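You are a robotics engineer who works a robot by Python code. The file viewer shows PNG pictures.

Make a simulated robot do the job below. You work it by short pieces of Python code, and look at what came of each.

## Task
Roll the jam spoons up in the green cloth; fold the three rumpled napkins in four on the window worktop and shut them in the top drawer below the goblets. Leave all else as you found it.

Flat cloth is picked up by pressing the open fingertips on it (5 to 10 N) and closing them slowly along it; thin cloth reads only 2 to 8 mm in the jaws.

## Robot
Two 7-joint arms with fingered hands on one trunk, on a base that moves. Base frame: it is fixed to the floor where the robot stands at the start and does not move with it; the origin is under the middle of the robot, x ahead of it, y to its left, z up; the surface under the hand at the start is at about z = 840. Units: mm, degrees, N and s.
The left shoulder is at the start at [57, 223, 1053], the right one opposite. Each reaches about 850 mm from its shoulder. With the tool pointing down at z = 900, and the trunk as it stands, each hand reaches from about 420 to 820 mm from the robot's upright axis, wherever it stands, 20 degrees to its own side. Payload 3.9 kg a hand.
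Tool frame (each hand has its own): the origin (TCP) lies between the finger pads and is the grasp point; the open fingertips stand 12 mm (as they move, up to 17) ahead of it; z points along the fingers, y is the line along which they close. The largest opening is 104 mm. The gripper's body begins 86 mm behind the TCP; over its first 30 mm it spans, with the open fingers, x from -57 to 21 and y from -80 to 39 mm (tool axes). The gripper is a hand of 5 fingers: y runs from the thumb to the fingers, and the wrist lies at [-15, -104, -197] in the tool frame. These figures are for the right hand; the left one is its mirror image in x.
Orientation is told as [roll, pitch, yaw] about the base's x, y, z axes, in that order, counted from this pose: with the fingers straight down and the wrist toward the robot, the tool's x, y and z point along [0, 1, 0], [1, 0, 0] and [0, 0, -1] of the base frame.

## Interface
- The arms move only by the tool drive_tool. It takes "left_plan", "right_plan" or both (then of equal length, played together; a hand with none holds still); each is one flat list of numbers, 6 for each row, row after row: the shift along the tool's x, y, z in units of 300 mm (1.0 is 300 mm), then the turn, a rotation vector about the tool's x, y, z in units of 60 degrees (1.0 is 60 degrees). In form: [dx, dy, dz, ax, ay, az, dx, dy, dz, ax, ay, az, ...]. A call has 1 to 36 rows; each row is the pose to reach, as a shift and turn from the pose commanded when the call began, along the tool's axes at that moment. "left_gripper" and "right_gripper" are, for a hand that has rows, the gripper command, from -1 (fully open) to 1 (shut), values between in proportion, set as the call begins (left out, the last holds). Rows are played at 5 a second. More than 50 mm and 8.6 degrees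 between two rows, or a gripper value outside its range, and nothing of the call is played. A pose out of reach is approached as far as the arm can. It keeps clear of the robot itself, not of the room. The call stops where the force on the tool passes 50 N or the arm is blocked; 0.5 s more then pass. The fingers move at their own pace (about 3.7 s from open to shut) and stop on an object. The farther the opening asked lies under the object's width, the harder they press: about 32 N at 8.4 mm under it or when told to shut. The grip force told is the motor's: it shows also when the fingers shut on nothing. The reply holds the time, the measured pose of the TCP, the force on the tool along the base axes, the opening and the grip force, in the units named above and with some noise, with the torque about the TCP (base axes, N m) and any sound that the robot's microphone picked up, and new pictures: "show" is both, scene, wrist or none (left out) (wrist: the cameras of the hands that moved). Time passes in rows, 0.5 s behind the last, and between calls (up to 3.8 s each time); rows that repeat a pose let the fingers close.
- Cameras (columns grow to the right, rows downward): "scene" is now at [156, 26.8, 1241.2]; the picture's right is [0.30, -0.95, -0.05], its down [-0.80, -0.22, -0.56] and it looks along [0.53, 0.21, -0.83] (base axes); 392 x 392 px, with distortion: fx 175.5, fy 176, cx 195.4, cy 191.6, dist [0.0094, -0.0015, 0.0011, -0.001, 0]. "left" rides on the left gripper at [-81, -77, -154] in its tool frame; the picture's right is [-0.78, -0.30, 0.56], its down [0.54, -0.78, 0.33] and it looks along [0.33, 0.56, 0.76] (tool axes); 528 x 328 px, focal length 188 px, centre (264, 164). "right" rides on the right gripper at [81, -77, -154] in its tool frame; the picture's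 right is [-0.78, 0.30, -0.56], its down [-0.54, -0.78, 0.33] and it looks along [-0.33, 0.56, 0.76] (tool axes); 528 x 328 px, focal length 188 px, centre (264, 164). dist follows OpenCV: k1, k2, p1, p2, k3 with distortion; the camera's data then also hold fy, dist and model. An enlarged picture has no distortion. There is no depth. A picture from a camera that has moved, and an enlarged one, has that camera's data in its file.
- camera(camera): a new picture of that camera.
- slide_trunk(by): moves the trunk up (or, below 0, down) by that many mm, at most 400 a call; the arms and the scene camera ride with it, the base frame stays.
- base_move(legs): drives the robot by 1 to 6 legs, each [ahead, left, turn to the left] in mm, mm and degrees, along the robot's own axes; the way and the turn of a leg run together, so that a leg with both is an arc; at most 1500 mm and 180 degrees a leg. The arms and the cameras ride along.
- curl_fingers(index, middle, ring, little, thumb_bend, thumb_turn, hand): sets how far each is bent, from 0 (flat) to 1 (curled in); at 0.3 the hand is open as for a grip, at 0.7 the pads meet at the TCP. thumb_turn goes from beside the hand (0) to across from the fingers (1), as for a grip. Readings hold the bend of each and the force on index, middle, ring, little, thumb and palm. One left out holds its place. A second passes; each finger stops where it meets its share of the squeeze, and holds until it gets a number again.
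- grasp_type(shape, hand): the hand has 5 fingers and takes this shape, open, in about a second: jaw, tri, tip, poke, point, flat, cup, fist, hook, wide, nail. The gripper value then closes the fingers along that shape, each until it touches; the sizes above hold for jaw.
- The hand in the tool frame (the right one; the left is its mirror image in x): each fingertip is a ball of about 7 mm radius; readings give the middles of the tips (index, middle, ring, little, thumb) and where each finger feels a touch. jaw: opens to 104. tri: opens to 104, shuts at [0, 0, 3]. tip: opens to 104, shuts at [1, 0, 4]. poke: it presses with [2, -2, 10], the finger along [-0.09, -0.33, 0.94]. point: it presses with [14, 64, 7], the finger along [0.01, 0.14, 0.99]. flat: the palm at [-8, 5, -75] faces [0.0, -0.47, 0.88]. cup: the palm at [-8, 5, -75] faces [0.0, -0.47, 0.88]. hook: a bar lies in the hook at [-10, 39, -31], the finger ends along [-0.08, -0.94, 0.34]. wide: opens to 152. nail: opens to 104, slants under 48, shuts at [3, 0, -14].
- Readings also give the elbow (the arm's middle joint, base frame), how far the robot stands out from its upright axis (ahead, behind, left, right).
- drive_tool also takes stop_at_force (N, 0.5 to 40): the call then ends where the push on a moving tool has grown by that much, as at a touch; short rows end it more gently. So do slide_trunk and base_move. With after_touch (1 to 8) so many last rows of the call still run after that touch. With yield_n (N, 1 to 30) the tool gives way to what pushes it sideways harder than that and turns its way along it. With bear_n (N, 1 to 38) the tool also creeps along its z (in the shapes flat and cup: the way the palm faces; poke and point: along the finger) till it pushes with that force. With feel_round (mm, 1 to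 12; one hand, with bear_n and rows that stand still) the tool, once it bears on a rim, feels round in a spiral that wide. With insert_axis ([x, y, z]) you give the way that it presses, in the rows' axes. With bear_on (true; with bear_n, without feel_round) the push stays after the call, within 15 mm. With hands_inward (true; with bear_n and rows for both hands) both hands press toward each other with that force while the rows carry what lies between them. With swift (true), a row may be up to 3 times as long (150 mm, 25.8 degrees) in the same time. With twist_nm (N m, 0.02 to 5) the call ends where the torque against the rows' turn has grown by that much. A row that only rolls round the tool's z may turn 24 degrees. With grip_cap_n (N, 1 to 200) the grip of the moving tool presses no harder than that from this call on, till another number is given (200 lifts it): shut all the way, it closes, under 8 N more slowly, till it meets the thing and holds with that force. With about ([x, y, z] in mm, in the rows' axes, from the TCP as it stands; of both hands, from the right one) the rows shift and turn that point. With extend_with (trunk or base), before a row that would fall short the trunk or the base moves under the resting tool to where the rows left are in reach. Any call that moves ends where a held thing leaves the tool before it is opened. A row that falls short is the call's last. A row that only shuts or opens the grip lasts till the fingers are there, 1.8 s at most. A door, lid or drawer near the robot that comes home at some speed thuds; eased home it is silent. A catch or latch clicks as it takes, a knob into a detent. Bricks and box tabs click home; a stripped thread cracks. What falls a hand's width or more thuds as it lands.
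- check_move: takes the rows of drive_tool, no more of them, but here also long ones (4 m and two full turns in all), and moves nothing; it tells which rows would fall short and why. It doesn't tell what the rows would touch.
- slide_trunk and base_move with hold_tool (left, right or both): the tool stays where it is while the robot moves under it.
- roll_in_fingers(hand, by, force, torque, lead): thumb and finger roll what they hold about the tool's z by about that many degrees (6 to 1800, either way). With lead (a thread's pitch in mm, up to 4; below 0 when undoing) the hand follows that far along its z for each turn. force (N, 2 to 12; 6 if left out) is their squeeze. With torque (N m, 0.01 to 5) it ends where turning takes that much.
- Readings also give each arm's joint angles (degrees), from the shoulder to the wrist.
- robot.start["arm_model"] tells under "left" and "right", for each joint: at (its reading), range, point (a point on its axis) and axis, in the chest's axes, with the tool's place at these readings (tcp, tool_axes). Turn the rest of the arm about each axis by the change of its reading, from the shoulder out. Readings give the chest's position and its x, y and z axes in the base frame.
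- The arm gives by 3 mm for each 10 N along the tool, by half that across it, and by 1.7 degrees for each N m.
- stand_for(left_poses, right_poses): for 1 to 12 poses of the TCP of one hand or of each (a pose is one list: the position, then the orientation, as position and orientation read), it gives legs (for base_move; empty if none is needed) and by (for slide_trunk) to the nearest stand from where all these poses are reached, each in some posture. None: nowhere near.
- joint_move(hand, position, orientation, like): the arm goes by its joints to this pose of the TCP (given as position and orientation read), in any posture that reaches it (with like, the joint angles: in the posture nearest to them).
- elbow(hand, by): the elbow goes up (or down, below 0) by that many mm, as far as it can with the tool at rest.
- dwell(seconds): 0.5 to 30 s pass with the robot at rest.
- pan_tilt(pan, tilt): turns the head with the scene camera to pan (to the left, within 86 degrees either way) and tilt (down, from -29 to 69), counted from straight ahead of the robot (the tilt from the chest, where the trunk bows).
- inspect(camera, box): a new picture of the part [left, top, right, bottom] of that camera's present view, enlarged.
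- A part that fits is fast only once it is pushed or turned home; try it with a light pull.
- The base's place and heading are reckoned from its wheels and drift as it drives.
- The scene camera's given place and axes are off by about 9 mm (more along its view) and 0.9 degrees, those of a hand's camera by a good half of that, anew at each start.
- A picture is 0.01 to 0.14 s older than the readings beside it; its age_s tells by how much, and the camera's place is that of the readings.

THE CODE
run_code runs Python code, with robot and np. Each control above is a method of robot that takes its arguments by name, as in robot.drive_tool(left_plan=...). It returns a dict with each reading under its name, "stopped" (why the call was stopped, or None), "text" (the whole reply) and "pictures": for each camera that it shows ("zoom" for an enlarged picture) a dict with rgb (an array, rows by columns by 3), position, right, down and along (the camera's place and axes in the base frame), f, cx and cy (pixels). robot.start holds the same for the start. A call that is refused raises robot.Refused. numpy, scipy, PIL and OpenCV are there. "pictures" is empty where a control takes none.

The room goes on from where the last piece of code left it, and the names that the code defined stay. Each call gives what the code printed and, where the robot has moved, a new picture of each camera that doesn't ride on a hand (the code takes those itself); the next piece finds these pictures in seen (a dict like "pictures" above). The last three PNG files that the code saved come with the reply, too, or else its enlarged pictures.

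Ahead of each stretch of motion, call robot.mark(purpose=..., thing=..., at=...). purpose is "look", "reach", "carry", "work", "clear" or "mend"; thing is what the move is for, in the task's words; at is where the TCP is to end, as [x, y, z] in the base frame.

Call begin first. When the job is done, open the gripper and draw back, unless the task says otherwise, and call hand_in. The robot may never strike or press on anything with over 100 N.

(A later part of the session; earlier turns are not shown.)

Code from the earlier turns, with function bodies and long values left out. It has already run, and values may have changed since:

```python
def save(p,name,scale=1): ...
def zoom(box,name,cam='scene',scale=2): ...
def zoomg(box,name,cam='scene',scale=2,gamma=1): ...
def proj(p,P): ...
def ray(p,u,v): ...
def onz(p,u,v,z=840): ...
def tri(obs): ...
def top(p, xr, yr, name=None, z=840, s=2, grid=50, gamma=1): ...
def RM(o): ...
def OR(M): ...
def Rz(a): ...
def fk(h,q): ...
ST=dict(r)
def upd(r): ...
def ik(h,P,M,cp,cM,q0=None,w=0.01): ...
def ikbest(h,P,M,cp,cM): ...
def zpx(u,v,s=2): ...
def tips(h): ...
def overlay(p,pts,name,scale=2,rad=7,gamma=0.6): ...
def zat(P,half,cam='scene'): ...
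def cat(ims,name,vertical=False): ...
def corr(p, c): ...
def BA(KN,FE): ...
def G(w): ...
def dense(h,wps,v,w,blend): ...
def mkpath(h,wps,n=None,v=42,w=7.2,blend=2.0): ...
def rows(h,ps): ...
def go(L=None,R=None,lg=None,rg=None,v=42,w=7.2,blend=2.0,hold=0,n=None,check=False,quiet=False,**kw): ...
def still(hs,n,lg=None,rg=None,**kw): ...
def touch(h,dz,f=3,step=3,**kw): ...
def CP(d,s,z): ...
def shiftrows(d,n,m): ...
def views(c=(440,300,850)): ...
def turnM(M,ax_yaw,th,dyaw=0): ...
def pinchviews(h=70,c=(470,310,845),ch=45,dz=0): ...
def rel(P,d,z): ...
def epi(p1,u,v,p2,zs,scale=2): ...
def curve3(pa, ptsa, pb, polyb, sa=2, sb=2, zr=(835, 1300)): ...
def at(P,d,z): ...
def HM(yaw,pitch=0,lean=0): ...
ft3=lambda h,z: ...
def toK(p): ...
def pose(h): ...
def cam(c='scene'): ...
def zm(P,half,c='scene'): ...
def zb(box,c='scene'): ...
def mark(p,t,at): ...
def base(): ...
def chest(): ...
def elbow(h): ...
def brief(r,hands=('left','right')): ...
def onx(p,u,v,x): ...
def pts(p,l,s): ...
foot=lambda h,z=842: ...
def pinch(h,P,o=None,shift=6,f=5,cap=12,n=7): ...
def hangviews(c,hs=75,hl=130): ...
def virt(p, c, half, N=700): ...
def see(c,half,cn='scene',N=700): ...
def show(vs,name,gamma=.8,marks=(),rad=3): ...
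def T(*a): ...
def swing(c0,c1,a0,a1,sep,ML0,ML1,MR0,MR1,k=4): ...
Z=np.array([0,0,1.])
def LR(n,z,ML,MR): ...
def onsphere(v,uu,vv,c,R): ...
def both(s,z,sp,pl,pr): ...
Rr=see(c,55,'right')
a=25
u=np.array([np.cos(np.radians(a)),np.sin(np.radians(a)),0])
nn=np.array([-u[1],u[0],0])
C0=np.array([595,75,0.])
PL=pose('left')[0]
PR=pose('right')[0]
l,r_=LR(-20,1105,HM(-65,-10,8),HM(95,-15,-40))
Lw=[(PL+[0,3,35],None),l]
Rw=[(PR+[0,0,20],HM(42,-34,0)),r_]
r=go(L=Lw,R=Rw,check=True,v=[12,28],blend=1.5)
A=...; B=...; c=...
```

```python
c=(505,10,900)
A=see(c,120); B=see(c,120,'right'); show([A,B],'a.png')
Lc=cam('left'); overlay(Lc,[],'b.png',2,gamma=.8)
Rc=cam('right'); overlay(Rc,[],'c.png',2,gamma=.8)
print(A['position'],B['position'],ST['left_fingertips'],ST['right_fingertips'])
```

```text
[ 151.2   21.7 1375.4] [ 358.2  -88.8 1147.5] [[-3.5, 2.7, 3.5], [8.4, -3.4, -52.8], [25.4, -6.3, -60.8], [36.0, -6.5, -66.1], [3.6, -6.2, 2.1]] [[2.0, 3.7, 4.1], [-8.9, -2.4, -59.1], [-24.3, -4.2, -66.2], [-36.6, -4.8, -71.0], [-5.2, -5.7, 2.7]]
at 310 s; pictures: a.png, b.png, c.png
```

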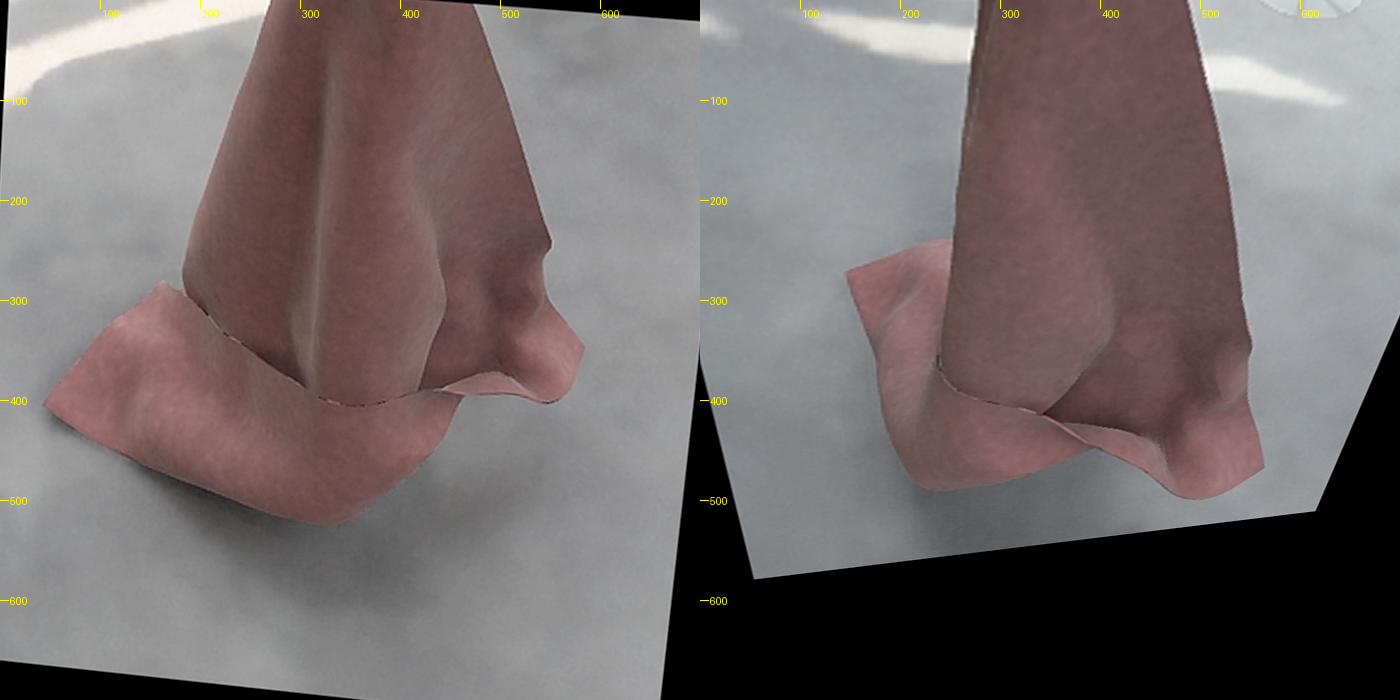

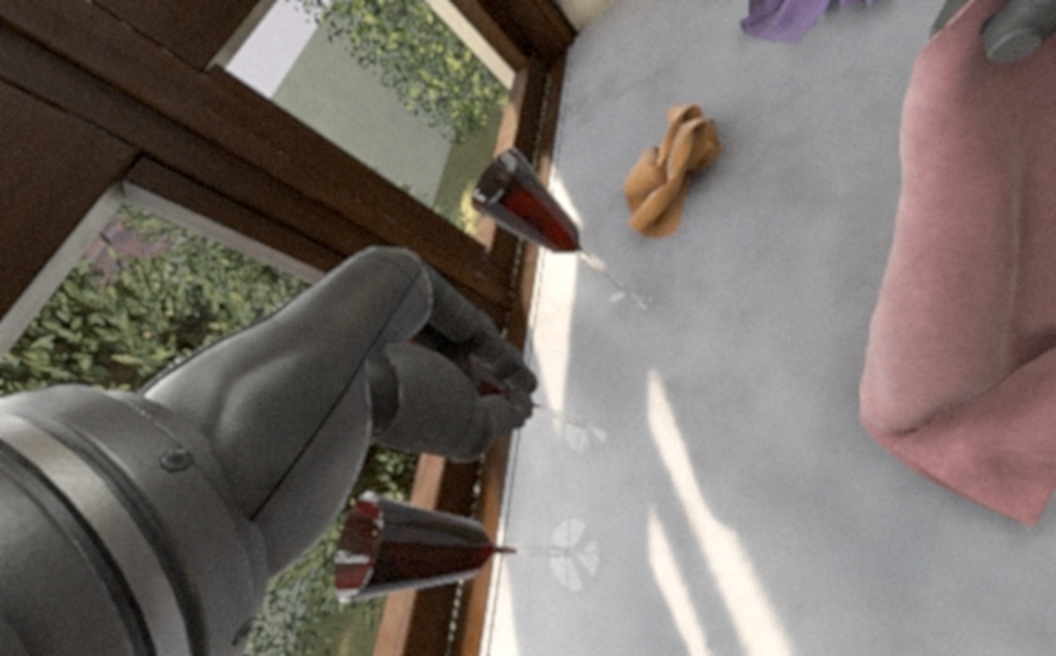

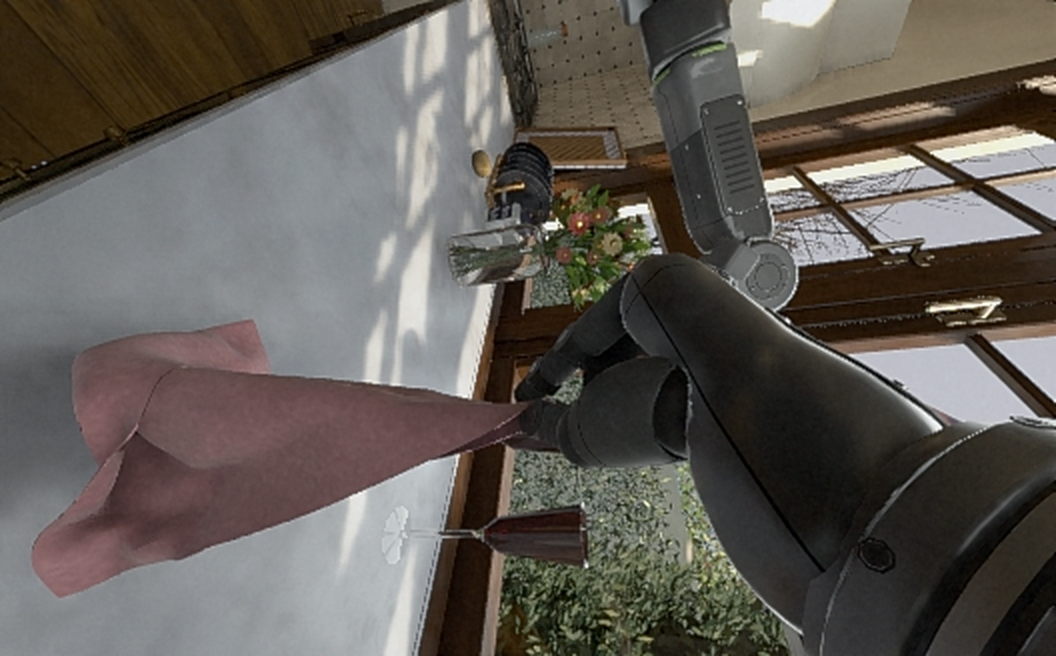

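```python
cc,er=T((A,585,347),(B,565,467)); print(cc,er, np.linalg.norm(cc-pose('right')[0]))
print(T((A,551,243),(B,552,347)))
print('held edge')
for q in curve3(A,[(570,325),(547,298),(542,270),(551,243),(530,175),(505,95)],B,[(565,467),(556,430),(547,400),(552,347),(541,300),(535,220),(515,110),(490,0)],1,1,(850,1080)): print(q)
print('bottom edge')
for q in curve3(A,[(575,380),(555,402),(530,396),(505,377),(470,376),(440,390),(350,405)],B,[(565,467),(530,488),(495,498),(470,488),(462,455),(450,432),(400,424),(345,418),(290,405),(240,368)],1,1,(845,1000)): print(q)
print(T((A,43,404),(B,146,272)))
A2=see(cc,50);B2=see(cc,50,'right'); show([A2,B2],'a.png')
print(ST['right_bend'])
```

```text
[506.5 -71.3 896.7] [0.6 0.6] 224.8924738725527
(array([508.6, -55.2, 948.8]), array([0.6, 0.6]))
held edge
(array([509.8, -65.9, 904.3]), np.float64(0.3))
(array([514.9, -57.7, 913.1]), np.float64(0.1))
(array([516.5, -55. , 926.3]), np.float64(0.6))
(array([507.6, -54.8, 950.9]), np.float64(0.3))
(array([505.6, -44.9, 985.6]), np.float64(0.4))
(array([ 502.7,  -34.4, 1022.8]), np.float64(0.4))
bottom edge
(array([475.8, -62.3, 919.4]), np.float64(0.1))
(array([483.4, -58.8, 896.3]), np.float64(6.6))
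(array([482.1, -49.7, 902. ]), np.float64(0.3))
(array([490.4, -42. , 901.8]), np.float64(0.2))
(array([504.6, -32.3, 883. ]), np.float64(0.2))
(array([525.2, -24.7, 845.8]), np.float64(0.2))
(array([464.6,  11.2, 924.8]), np.float64(0.0))
(array([514.9, 121.4, 858.5]), array([0., 0.]))
[0.69, 1.0, 1.0, 1.0, 0.7, 1.0]
at 310 s; pictures: a.png
```

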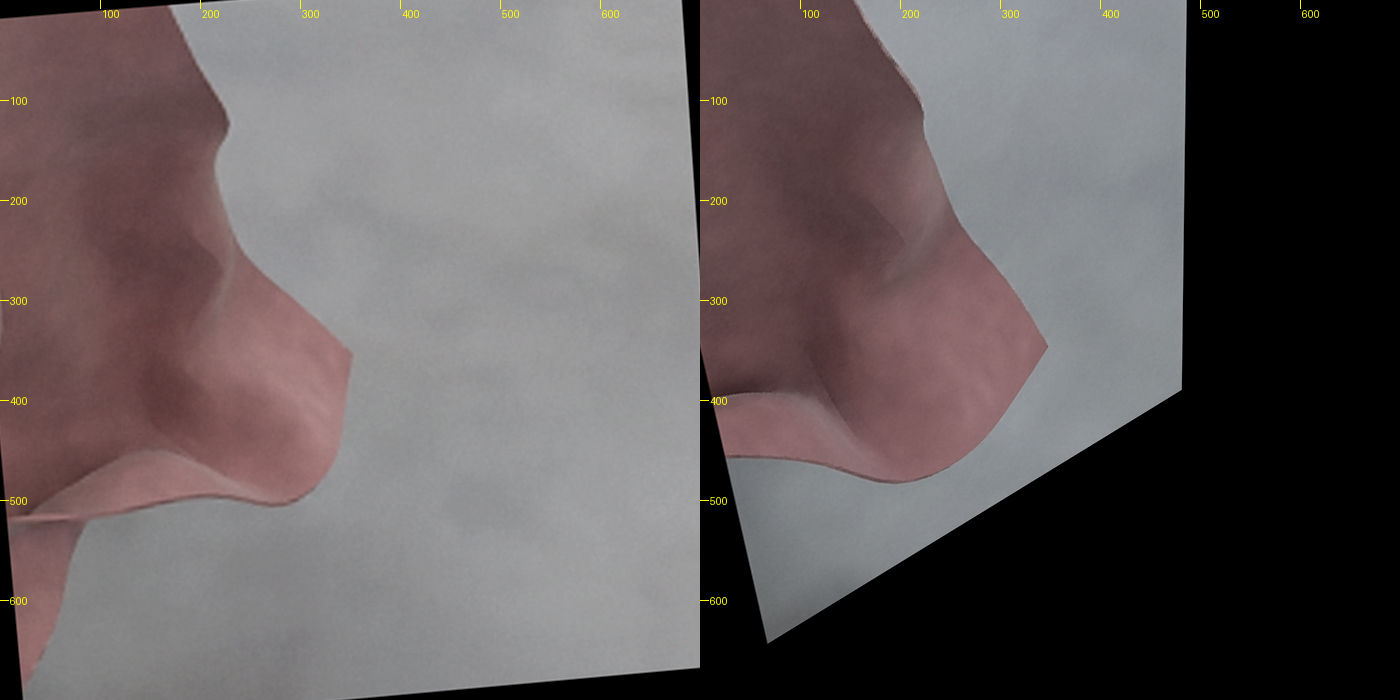

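```python
mark('mend','red napkin second corner',(690,-30,930))
r=robot.grasp_type(shape='tri',hand='left'); upd(r)
Rw=[((535,8,1050),HM(95,-18,-38)),((690,-25,930),HM(95,-25,-32))]
Lw=[((600,170,1080),HM(-70,0,5)),((500,120,1010),HM(-80,0,0))]
r=go(L=Lw,R=Rw,check=True,v=22,blend=1.5)
if 'every row' in r['text']:
    go(L=Lw,R=Rw,v=22,blend=1.5,hold=1,lg=G(26),grip_cap_n=9)
    S=zm((580,20,850),75); top(S,(400,780),(-170,210),'a.png',s=2.1,z=842)
    c=(560,-20,860)
    A=see(c,150,'left'); B=see(c,150,'right'); show([A,B],'b.png'); print(ST['right_fingertips'],ST['left_fingertips'])
```

```text
14 rows; every row is in reach
left fingertips at the last pose, as now bent (base frame): [[-136.0, 486.0, 1005.0], [-142.0, 503.0, 1005.0], [-208.0, 498.0, 1065.0], [-210.0, 509.0, 1072.0], [-248.0, 459.0, 1008.0]]
right fingertips at the last pose, as now bent (base frame): [[-81.0, 686.0, 927.0], [-46.0, 669.0, 979.0], [-40.0, 681.0, 991.0], [-37.0, 690.0, 999.0], [-71.0, 693.0, 927.0]]
t 314.0 stopped: None
  left [ 500.6  120.8 1009.1] [  0.3   0.  -80.2] F [-0.1 -0.4  0.6] w 27.3 gf 0.0 gap 43.0 elbow [ 320.  473. 1211.]
  right [689.7 -25.3 929.2] [-32.  -24.5  94.9] F [-0.6  0.1 -0.3] w 0.0 gf 9.0 gap 11.9 elbow [ 339. -335. 1056.]
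[[2.7, 3.1, 4.0], [-8.9, -2.4, -59.1], [-24.3, -4.2, -66.2], [-36.6, -4.8, -71.0], [-5.2, -5.7, 2.7]] [[-9.4, 20.5, 4.1], [8.3, 20.4, 3.8], [25.3, -7.3, -54.6], [35.5, -7.5, -61.9], [0.3, -21.4, 2.7]]
at 314 s; pictures: scene, a.png, b.png
```

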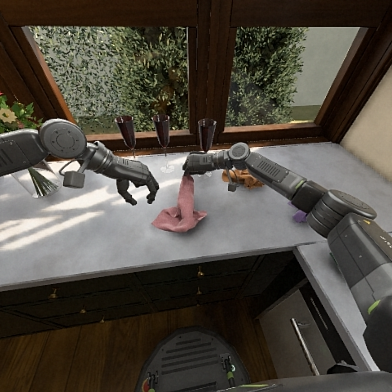

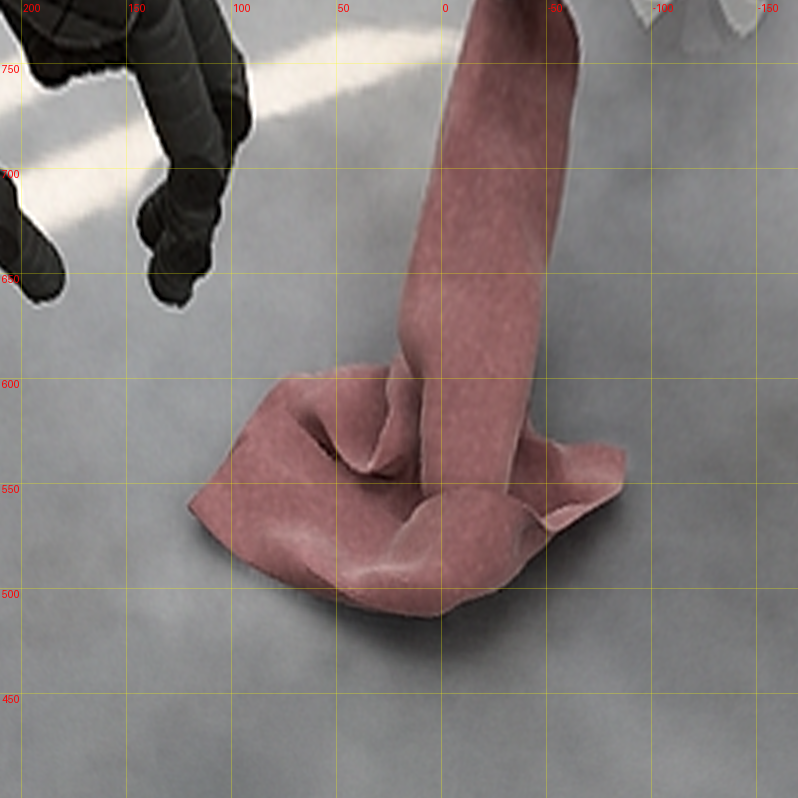

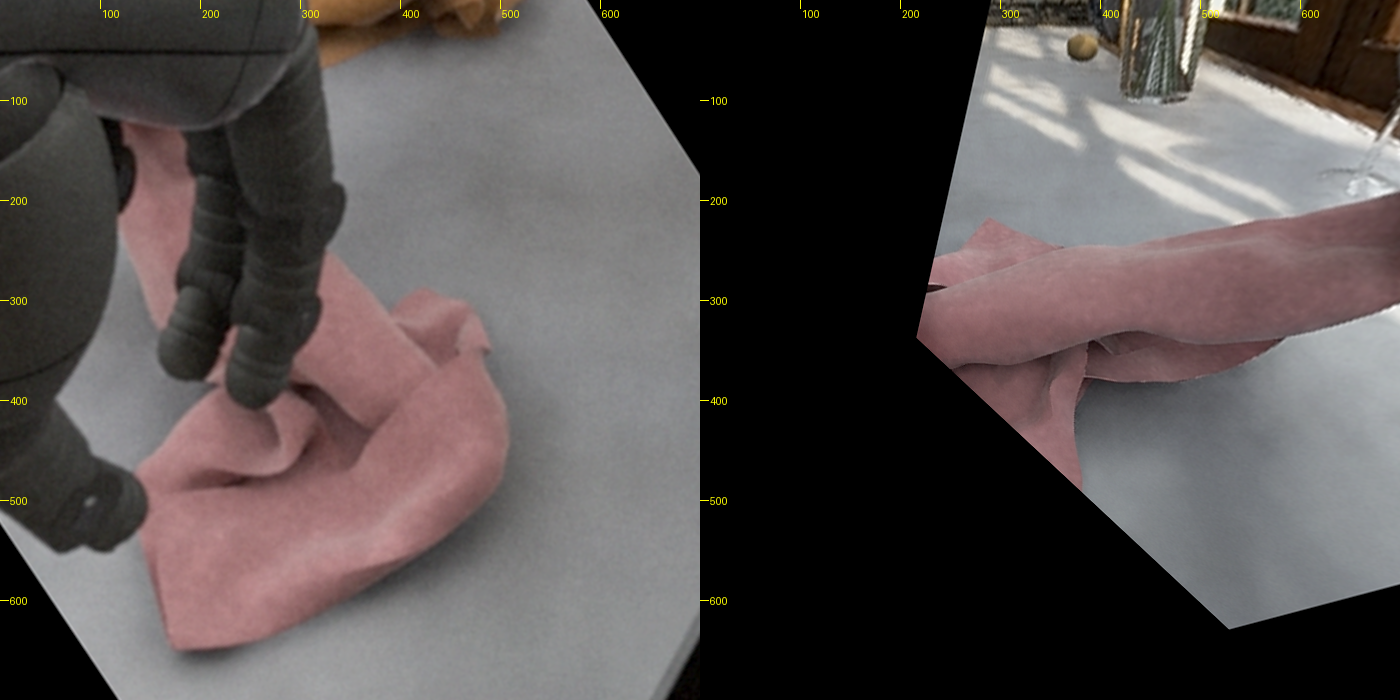

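```python
c=(552,-65,855)
A=see(c,55); B=see(c,55,'left'); C=see(c,55,'right'); show([A,B],'a.png'); show([C],'b.png')
print(A['position'],B['position'],C['position'])
```

```text
[ 151.4   22.3 1374.8] [ 402.5  188.2 1162. ] [ 549.5 -141.5  975.6]
at 314 s; pictures: a.png, b.png
```

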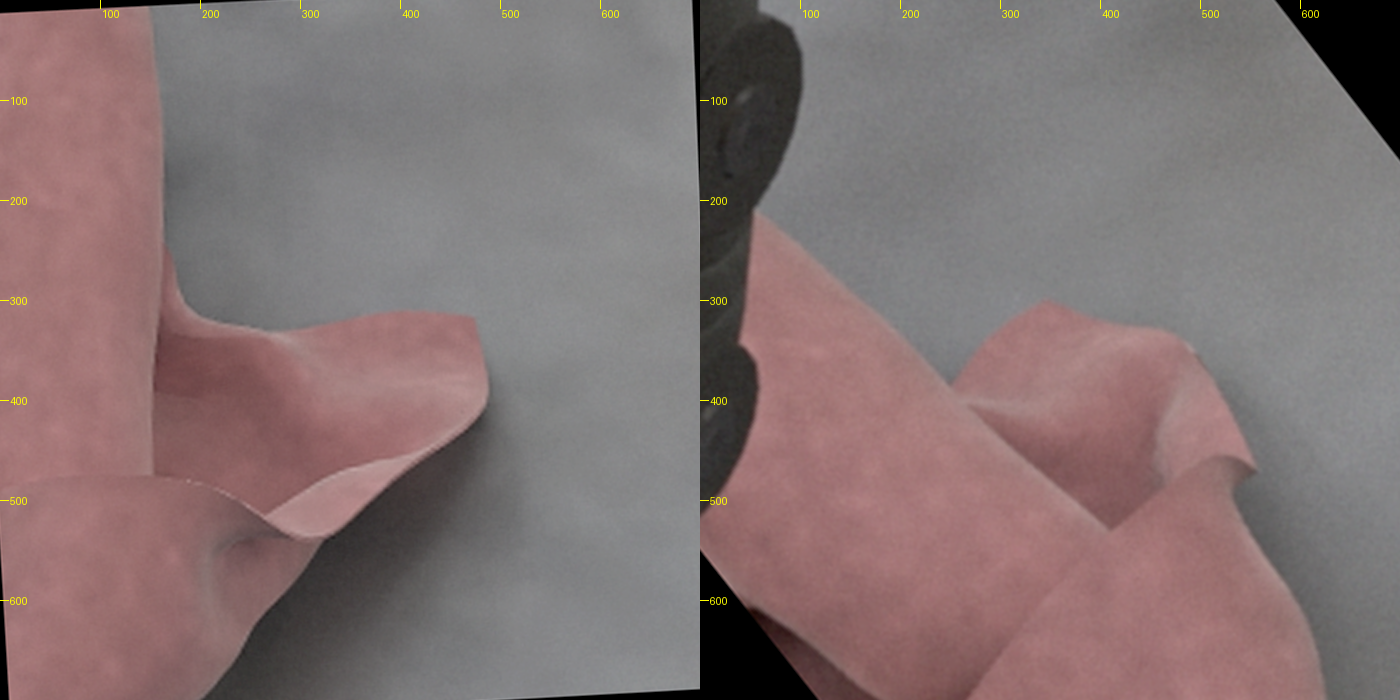

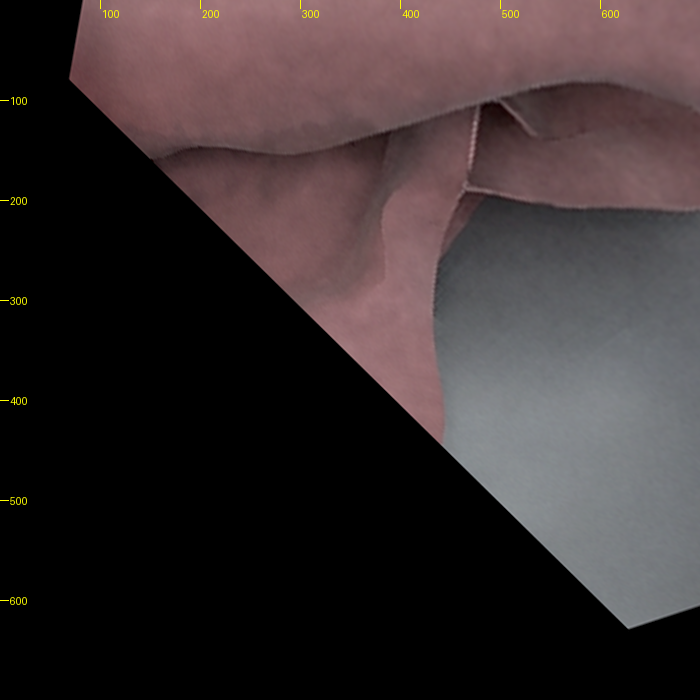

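```python
cc,er=T((A,475,318),(B,347,300)); print(cc,er)
print('held edge')
for q in curve3(A,[(440,313),(400,311),(350,320),(300,330)],B,[(347,300),(320,313),(290,338),(265,365),(252,385)],1,1,(832,900)): print(q)
print('bottom edge')
for q in curve3(A,[(484,360),(488,395),(470,425),(430,452),(380,492),(335,530),(305,537),(265,515),(220,490)],B,[(347,300),(385,318),(430,325),(475,333),(497,355),(525,405),(556,470),(535,457),(505,458),(460,490),(410,530)],1,1,(832,920)): print(q)
print(T((A,320,535),(B,556,470)))
for q in [(475,318),(400,311),(300,330),(200,320)]: print(onz(A,*q,843).round(),onz(A,*q,852).round())
```

```text
[566.9 -89.2 837.8] [0.3 0.3]
held edge
(array([569. , -83.8, 838.4]), np.float64(2.4))
(array([558.9, -74.7, 853.8]), np.float64(0.1))
(array([568.9, -68.8, 840.7]), np.float64(0.2))
(array([567.3, -60.1, 842.5]), np.float64(2.3))
bottom edge
(array([558.5, -88.7, 837.8]), np.float64(0.6))
(array([546.9, -86.5, 843.8]), np.float64(0.5))
(array([536.6, -80.9, 850.8]), np.float64(0.3))
(array([528.6, -72.6, 856.5]), np.float64(0.2))
(array([519.4, -62.6, 861.2]), np.float64(0.3))
(array([530.9, -58.1, 837.1]), np.float64(0.2))
(array([508.7, -48.8, 868.2]), np.float64(0.7))
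(array([524.4, -45.8, 853.6]), np.float64(0.4))
(array([504.7, -35.7, 889. ]), np.float64(0.8))
(array([509.2, -51. , 866. ]), array([0.8, 0.8]))
[563. -88. 843.] [556. -86. 852.]
[567. -77. 843.] [560. -75. 852.]
[567. -60. 843.] [560. -59. 852.]
[572. -45. 843.] [565. -44. 852.]
at 314 s; pictures: none, as the robot has not moved
```

```python
MLp=HM(33,0,-15)
yv=MLp[:,1]; Fm=np.array([553,-68,0.]); PLp=Fm-21*yv; PLp[2]=880
Lw=[((510,0,960),HM(-5,0,-12)),(PLp,MLp)]; Rw=[(pose('right')[0],HM(100,-5,-18))]*2
r=go(L=Lw,R=Rw,check=True,v=28,blend=1.5); print(PLp)
if 'every row' in r['text']:
    mark('reach','red napkin second corner',PLp)
    go(L=Lw,R=Rw,v=28,blend=1.5,hold=1)
    c=(545,-70,855); mk=list(tips('left')[[0,1,4]]); print(np.round(mk))
    A=see(c,55); B=see(c,55,'left'); C=see(c,55,'right'); show([A,B],'a.png',marks=mk); show([C],'b.png',marks=mk)
```

```text
18 rows; every row is in reach
left fingertips at the last pose, as now bent (base frame): [[-5.0, 563.0, 878.0], [-18.0, 552.0, 874.0], [-24.0, 511.0, 926.0], [-32.0, 502.0, 930.0], [15.0, 526.0, 877.0]]
right fingertips at the last pose, as now bent (base frame): [[-78.0, 685.0, 926.0], [-65.0, 680.0, 988.0], [-66.0, 693.0, 1000.0], [-68.0, 703.0, 1007.0], [-71.0, 694.0, 928.0]]
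[535.4 -79.4 880. ]
t 318.8 stopped: None
  left [535.  -79.8 880.3] [-15.1  -0.   33.1] F [ 0.2 -0.8  0.9] w 27.3 gf 0.1 gap 43.0 elbow [ 396.  212. 1144.]
  right [689.9 -26.  929.8] [-18.   -5.5 100. ] F [0.1 0.1 0. ] w 0.0 gf 9.1 gap 13.3 elbow [ 382. -268. 1120.]
[[558. -77. 879.]
 [548. -63. 874.]
 [517. -92. 878.]]
at 319 s; pictures: scene, a.png, b.png
```

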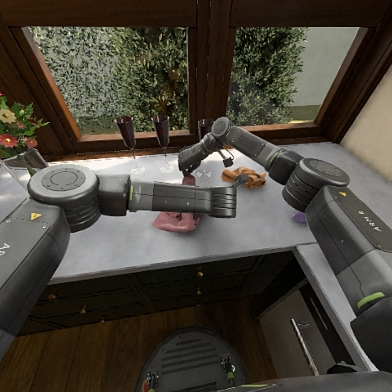

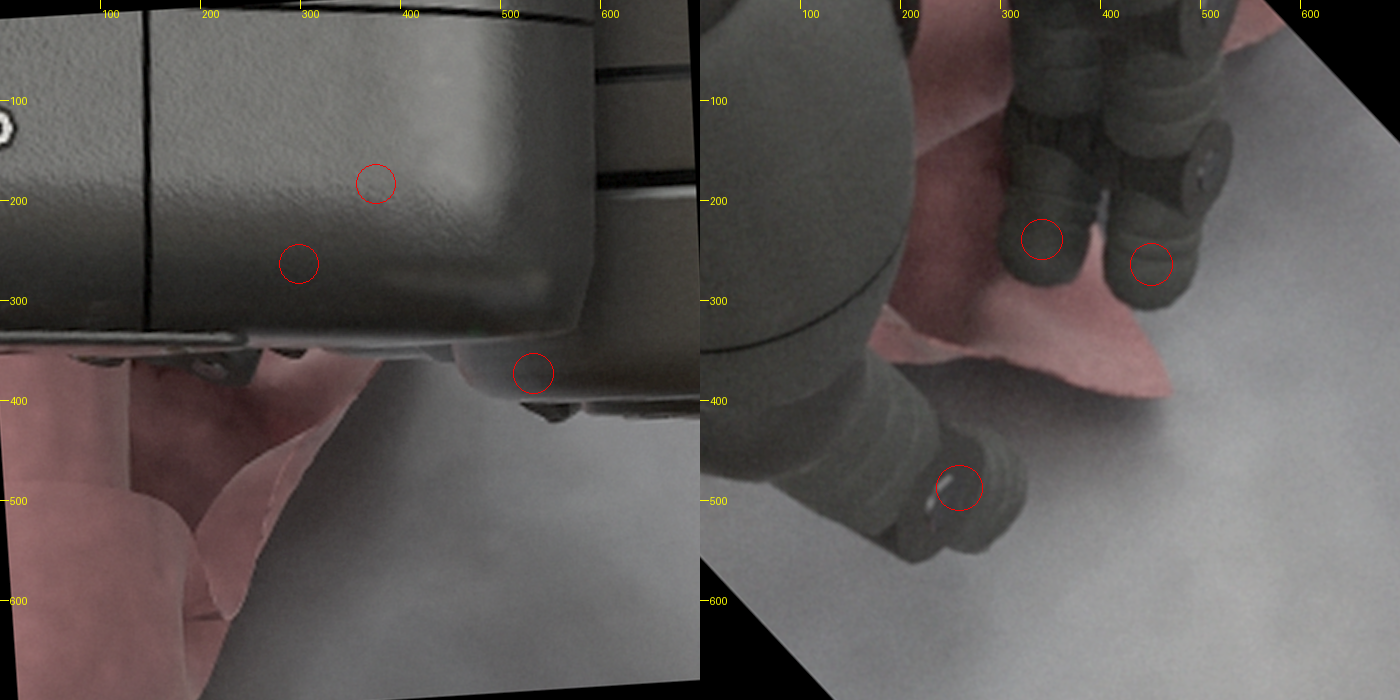

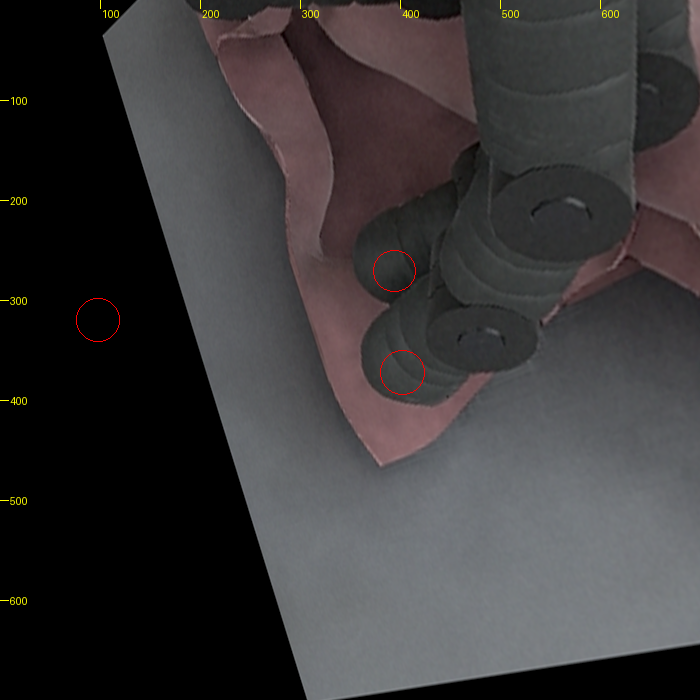

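```python
cc,er=T((B,471,394),(C,381,465)); print(cc,er)
for q in curve3(C,[(340,405),(310,330),(288,250),(283,170),(260,120),(218,50)],B,[(471,394),(400,387),(330,365),(290,355),(230,362),(172,350),(100,330)],1,1,(832,920)): print(q)
for q in curve3(C,[(430,440),(470,400),(490,375),(545,322)],B,[(471,394),(460,360),(435,320),(405,270),(400,225)],1,1,(832,920)): print(q)
```

```text
[558.4 -83.5 849.8] [1.1 1.1]
(array([548.1, -78. , 852.7]), np.float64(0.6))
(array([539. , -71.8, 859.3]), np.float64(0.5))
(array([527. , -59.6, 853.2]), np.float64(0.4))
(array([516.8, -45.2, 848.3]), np.float64(0.9))
(array([512.4, -44.3, 859.6]), np.float64(25.0))
(array([508.8, -47.7, 881. ]), np.float64(84.7))
(array([562.2, -73.6, 845.7]), np.float64(0.6))
(array([564.2, -63.4, 843. ]), np.float64(0.4))
(array([564.9, -57.7, 842.4]), np.float64(0.6))
(array([568.4, -45.4, 844.4]), np.float64(18.0))
at 319 s; pictures: none, as the robot has not moved
```

```python
MLp=HM(36,-10,-10); yv=MLp[:,1]; Fm=np.array([550,-62,0.]); PLp=Fm-20*yv; PLp[2]=856.5
mark('reach','red napkin second corner',PLp)
go(L=[(PLp,MLp)],v=9,stop_at_force=4)
c=(545,-68,855); mk=list(tips('left')[[0,1,4]]); print(np.round(mk))
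B=see(c,45,'left'); C=see(c,45,'right'); show([B,C],'a.png',marks=mk)
```

```text
t 320.5 stopped: None
  left [534.9 -74.1 856. ] [-10.   -9.7  35.8] F [-0.3 -0.7  1.3] w 27.3 gf 0.0 gap 43.0 elbow [ 385.  183. 1099.]
  >> left_touch: [-, -, -, -, [6.1, -23.8, 11.7]]
[[557. -70. 857.]
 [548. -56. 854.]
 [518. -86. 850.]]
at 321 s; pictures: scene, a.png
```

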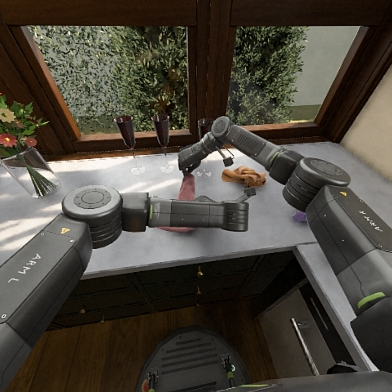

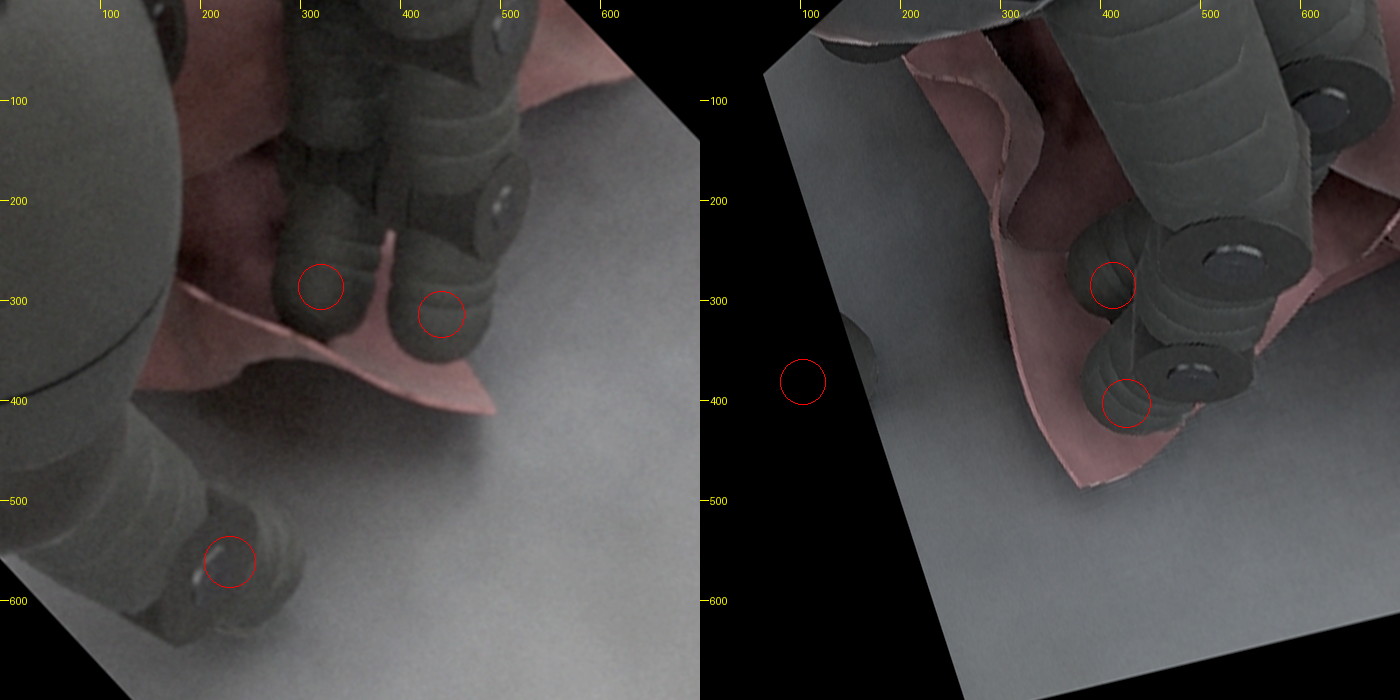

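```python
P,M=pose('left'); hv=np.array([np.cos(np.radians(40)),np.sin(np.radians(40)),0])
go(L=[(P+14*hv+[0,0,-1.5],None)],n=3,hold=3,lg=1,grip_cap_n=10)
mk=list(tips('left')[[0,1,4]]); print(np.round(mk),ST['left_fingertips'])
B=see(c,45,'left'); C=see(c,45,'right'); show([B,C],'a.png',marks=mk)
```

```text
t 323.0 stopped: None
  left [544.6 -64.7 855. ] [-10.   -9.8  35.8] F [ 0.2 -0.5  2.7] w 0.0 gf 10.4 gap 13.1 elbow [ 383.  195. 1078.]
[[552. -73. 852.]
 [543. -58. 851.]
 [539. -70. 851.]] [[-10.4, 0.9, 4.9], [7.0, 1.4, 3.6], [24.8, -6.6, -60.8], [36.0, -7.2, -67.2], [-0.7, -7.7, 2.7]]
at 323 s; pictures: scene, a.png
```

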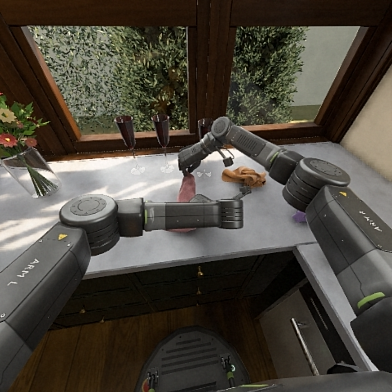

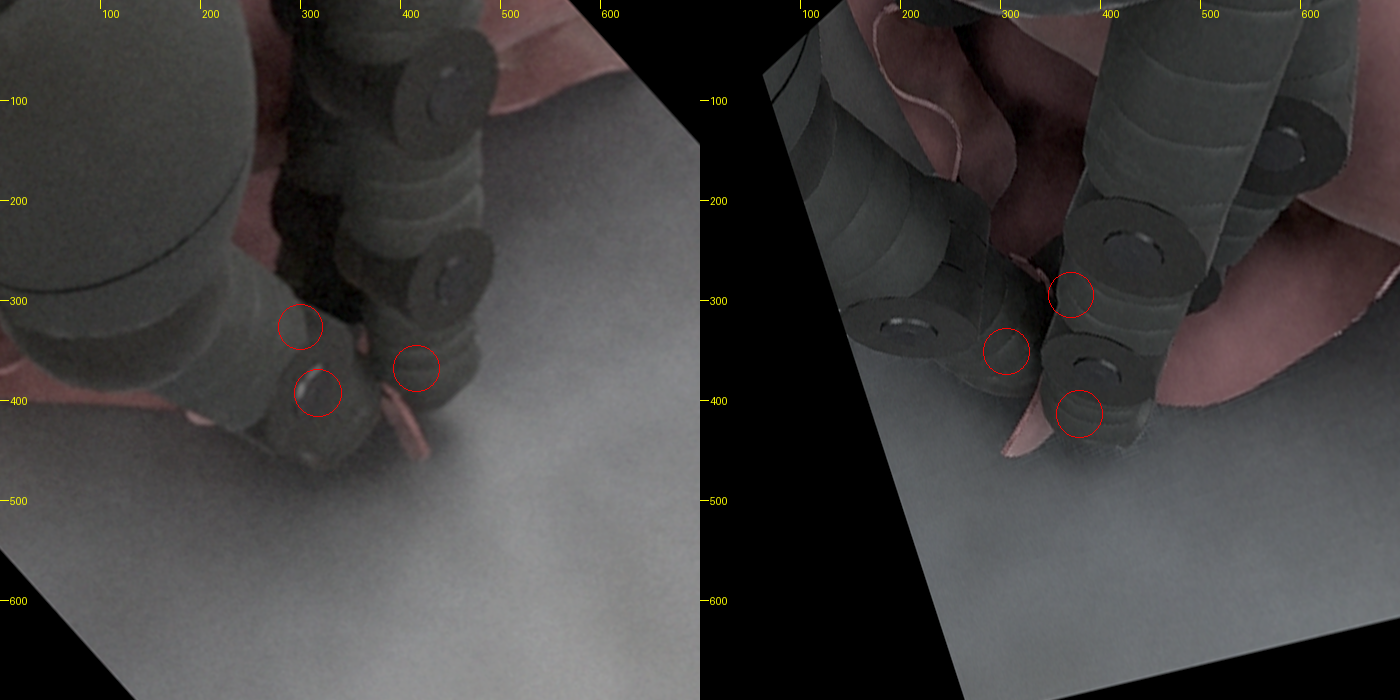

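```python
PL=pose('left')[0]; PR=pose('right')[0]
Lw=[((535,-45,905),HM(30,-12,-12)),((490,50,1020),HM(0,-18,-22)),((480,190,1105),HM(-35,-18,-30))]
Rw=[((690,-28,965),HM(95,-5,-18)),((655,-40,1050),HM(60,-8,-15)),((535,-13,1105),HM(15,-10,-8))]
r=go(L=Lw,R=Rw,check=True,v=[15,25,25],blend=1.5)
n=max(mkpath('left',Lw,None,[15,25,25],7.2,1.5),mkpath('right',Rw,None,[15,25,25],7.2,1.5))
pl=mkpath('left',Lw,n,[15,25,25],7.2,1.5); pr=mkpath('right',Rw,n,[15,25,25],7.2,1.5)
camL=np.array([-81,-77,-154.]); camR=np.array([81,-77,-154.]); wl=np.array([15,-104,-197.]); wr=np.array([-15,-104,-197.])
def gaps(pl,pr):
    print('sep',[round(float(np.linalg.norm(a_[0]-b_[0]))) for a_,b_ in zip(pl,pr)])
    print('cam',[round(float(np.linalg.norm(a_[0]+a_[1]@camL-b_[0]-b_[1]@camR))) for a_,b_ in zip(pl,pr)])
gaps(pl,pr)
```

```text
18 rows; every row is in reach
left fingertips at the last pose, as now bent (base frame): [[-248.0, 442.0, 1107.0], [-260.0, 451.0, 1099.0], [-312.0, 452.0, 1141.0], [-324.0, 458.0, 1141.0], [-258.0, 439.0, 1100.0]]
right fingertips at the last pose, as now bent (base frame): [[-69.0, 534.0, 1101.0], [-61.0, 520.0, 1163.0], [-45.0, 523.0, 1172.0], [-34.0, 526.0, 1177.0], [-58.0, 529.0, 1102.0]]
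sep [168, 168, 168, 168, 166, 166, 168, 172, 177, 178, 174, 172, 173, 177, 184, 194, 205, 210]
cam [105, 107, 110, 110, 109, 112, 119, 127, 138, 145, 147, 149, 153, 163, 175, 189, 205, 212]
at 323 s; pictures: scene
```

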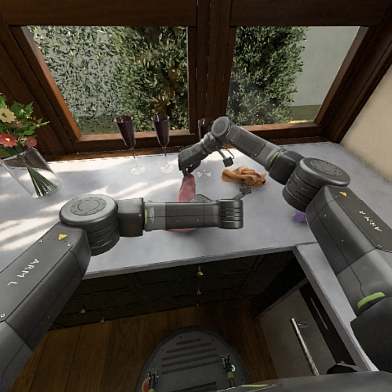

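```python
mark('work','red napkin',Lw[-1][0])
go(L=Lw,R=Rw,v=[15,25,25],blend=1.5,hold=2)
c=(508,88,990)
A=see(c,190); B=see(c,170,'right'); C=see(c,170,'left'); show([A],'a.png'); show([C,B],'b.png'); print(ST['right_fingertips'])
```

```text
t 328.2 stopped: None
  left [ 478.8  189.5 1104.6] [-30.  -18.1 -34.7] F [ 0.5 -1.   0.8] w 0.0 gf 9.9 gap 14.9 elbow [ 198.  566. 1171.]
  right [ 535.4  -12.4 1105.1] [-8.4 -9.6 15.2] F [ 0.2 -0.1 -0.3] w 0.0 gf 8.6 gap 11.3 elbow [ 325. -329. 1303.]
[[1.5, 4.2, 3.7], [-8.9, -2.4, -59.1], [-24.3, -4.2, -66.2], [-36.6, -4.8, -71.0], [-3.3, -6.0, 3.1]]
at 329 s; pictures: scene, a.png, b.png
```

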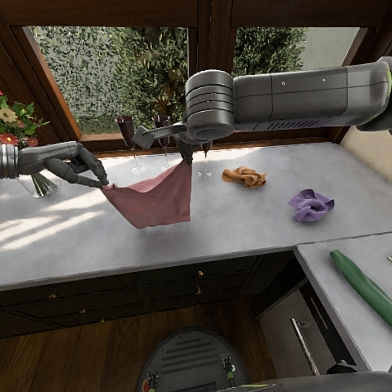

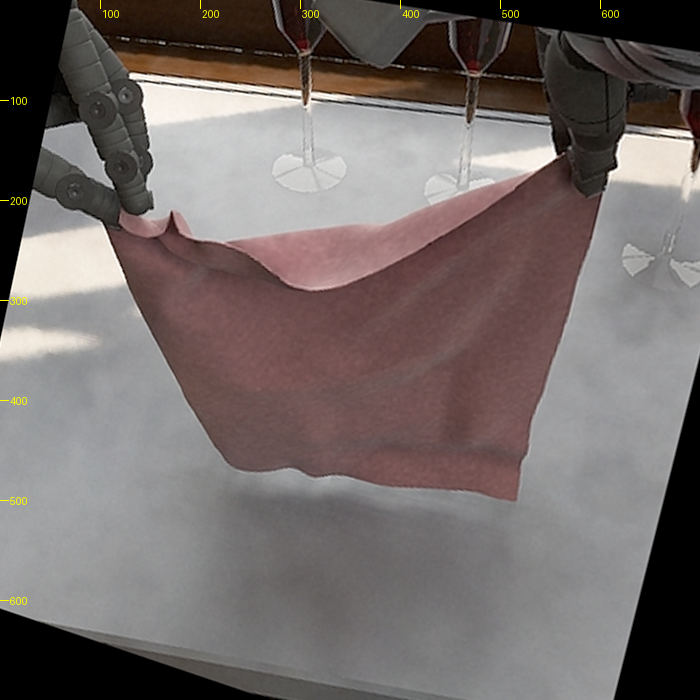

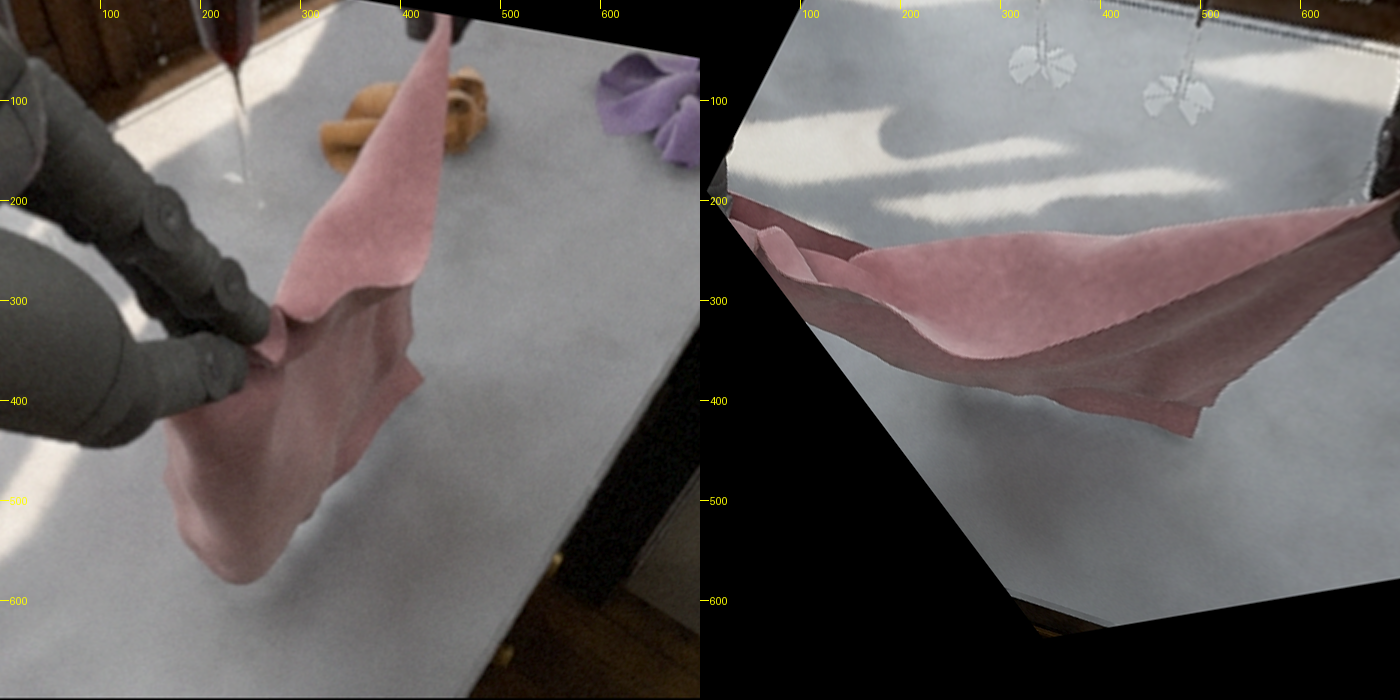

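```python
E=curve3(A,[(120,212),(140,234),(163,233),(172,211),(185,237),(225,243),(260,262),(290,285),(320,290),(360,277),(420,250),(480,210),(560,157)],B,[(30,230),(45,245),(60,232),(75,228),(95,260),(115,282),(170,298),(205,320),(240,347),(275,357),(340,352),(420,318),(520,277),(620,228),(675,200)],1,1,(1030,1130))
for q in E: print(q)
Ep=np.array([q[0] for q in E]); print(np.linalg.norm(np.diff(Ep,axis=0),axis=1).sum())
print(T((A,517,500),(B,493,437),(C,424,378)), pose('right')[0],pose('left')[0])
Z1=see(pose('left')[0]+[5,-15,-10],45); Z2=see(pose('left')[0]+[5,-15,-10],45,'left'); show([Z1,Z2],'a.png')
```

```text
(array([ 487.7,  194.2, 1085.5]), np.float64(19.8))
(array([ 498.4,  191.4, 1063.7]), np.float64(0.1))
(array([ 486.7,  174. , 1076.5]), np.float64(0.2))
(array([ 482.2,  165.7, 1094.5]), np.float64(0.2))
(array([ 476.5,  159.1, 1084.7]), np.float64(0.0))
(array([ 471.3,  138.3, 1088.6]), np.float64(0.7))
(array([ 469.1,  122.1, 1081.7]), np.float64(0.6))
(array([ 467.5,  108.3, 1071.3]), np.float64(0.2))
(array([ 471.6,   95.3, 1066.5]), np.float64(0.3))
(array([ 477.9,   77.7, 1071.8]), np.float64(0.9))
(array([ 496.8,   52.6, 1075.9]), np.float64(0.9))
(array([ 510.3,   27.4, 1092.5]), np.float64(0.2))
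(array([ 539.8,   -6.2, 1105.4]), np.float64(26.9))
284.3836742310666
(array([522.3, -16.5, 855. ]), array([1.9, 2.8, 1.2])) [ 535.4  -12.4 1105.1] [ 478.8  189.5 1104.6]
at 330 s; pictures: a.png
```

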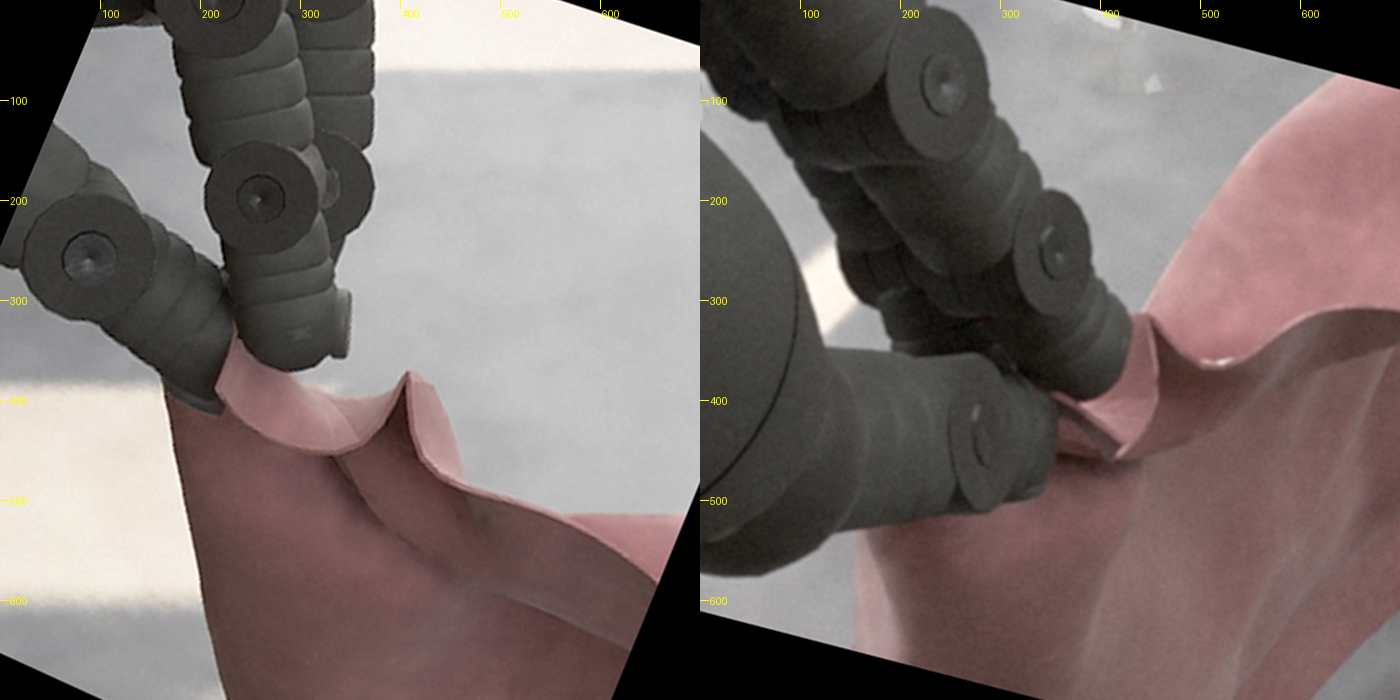

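```python
Lw=[((465,203,1115),HM(0,-3,-62))]; Rw=[((528,-22,1115),HM(15,-5,-12))]
print(np.linalg.norm(np.subtract(Lw[0][0],Rw[0][0])))
r=go(L=Lw,R=Rw,check=True)
if 'every row' in r['text']:
    go(L=Lw,R=Rw,hold=1)
    c=(497,90,990)
    A=see(c,190); B=see(c,170,'right'); C=see(c,170,'left'); show([A],'a.png'); show([C,B],'b.png'); print(ST['right_fingertips'])
```

```text
233.65358974344906
9 rows; every row is in reach
left fingertips at the last pose, as now bent (base frame): [[-261.0, 432.0, 1122.0], [-268.0, 433.0, 1107.0], [-337.0, 416.0, 1124.0], [-347.0, 413.0, 1116.0], [-265.0, 423.0, 1113.0]]
right fingertips at the last pose, as now bent (base frame): [[-58.0, 529.0, 1111.0], [-55.0, 517.0, 1174.0], [-41.0, 520.0, 1184.0], [-30.0, 523.0, 1190.0], [-49.0, 522.0, 1112.0]]
t 332.0 stopped: None
  left [ 464.3  202.7 1115.1] [-61.9  -2.8  -0.1] F [ 0.4 -1.7  0.6] w 0.0 gf 10.0 gap 14.9 elbow [ 132.  586. 1165.]
  right [ 527.   -22.6 1114.9] [-12.1  -5.3  14.8] F [ 0.4 -0.3  0.1] w 0.0 gf 8.7 gap 11.3 elbow [ 321. -321. 1318.]
[[1.5, 4.2, 3.7], [-8.9, -2.4, -59.1], [-24.3, -4.2, -66.2], [-36.6, -4.8, -71.0], [-3.3, -6.0, 3.1]]
at 332 s; pictures: scene, a.png, b.png
```

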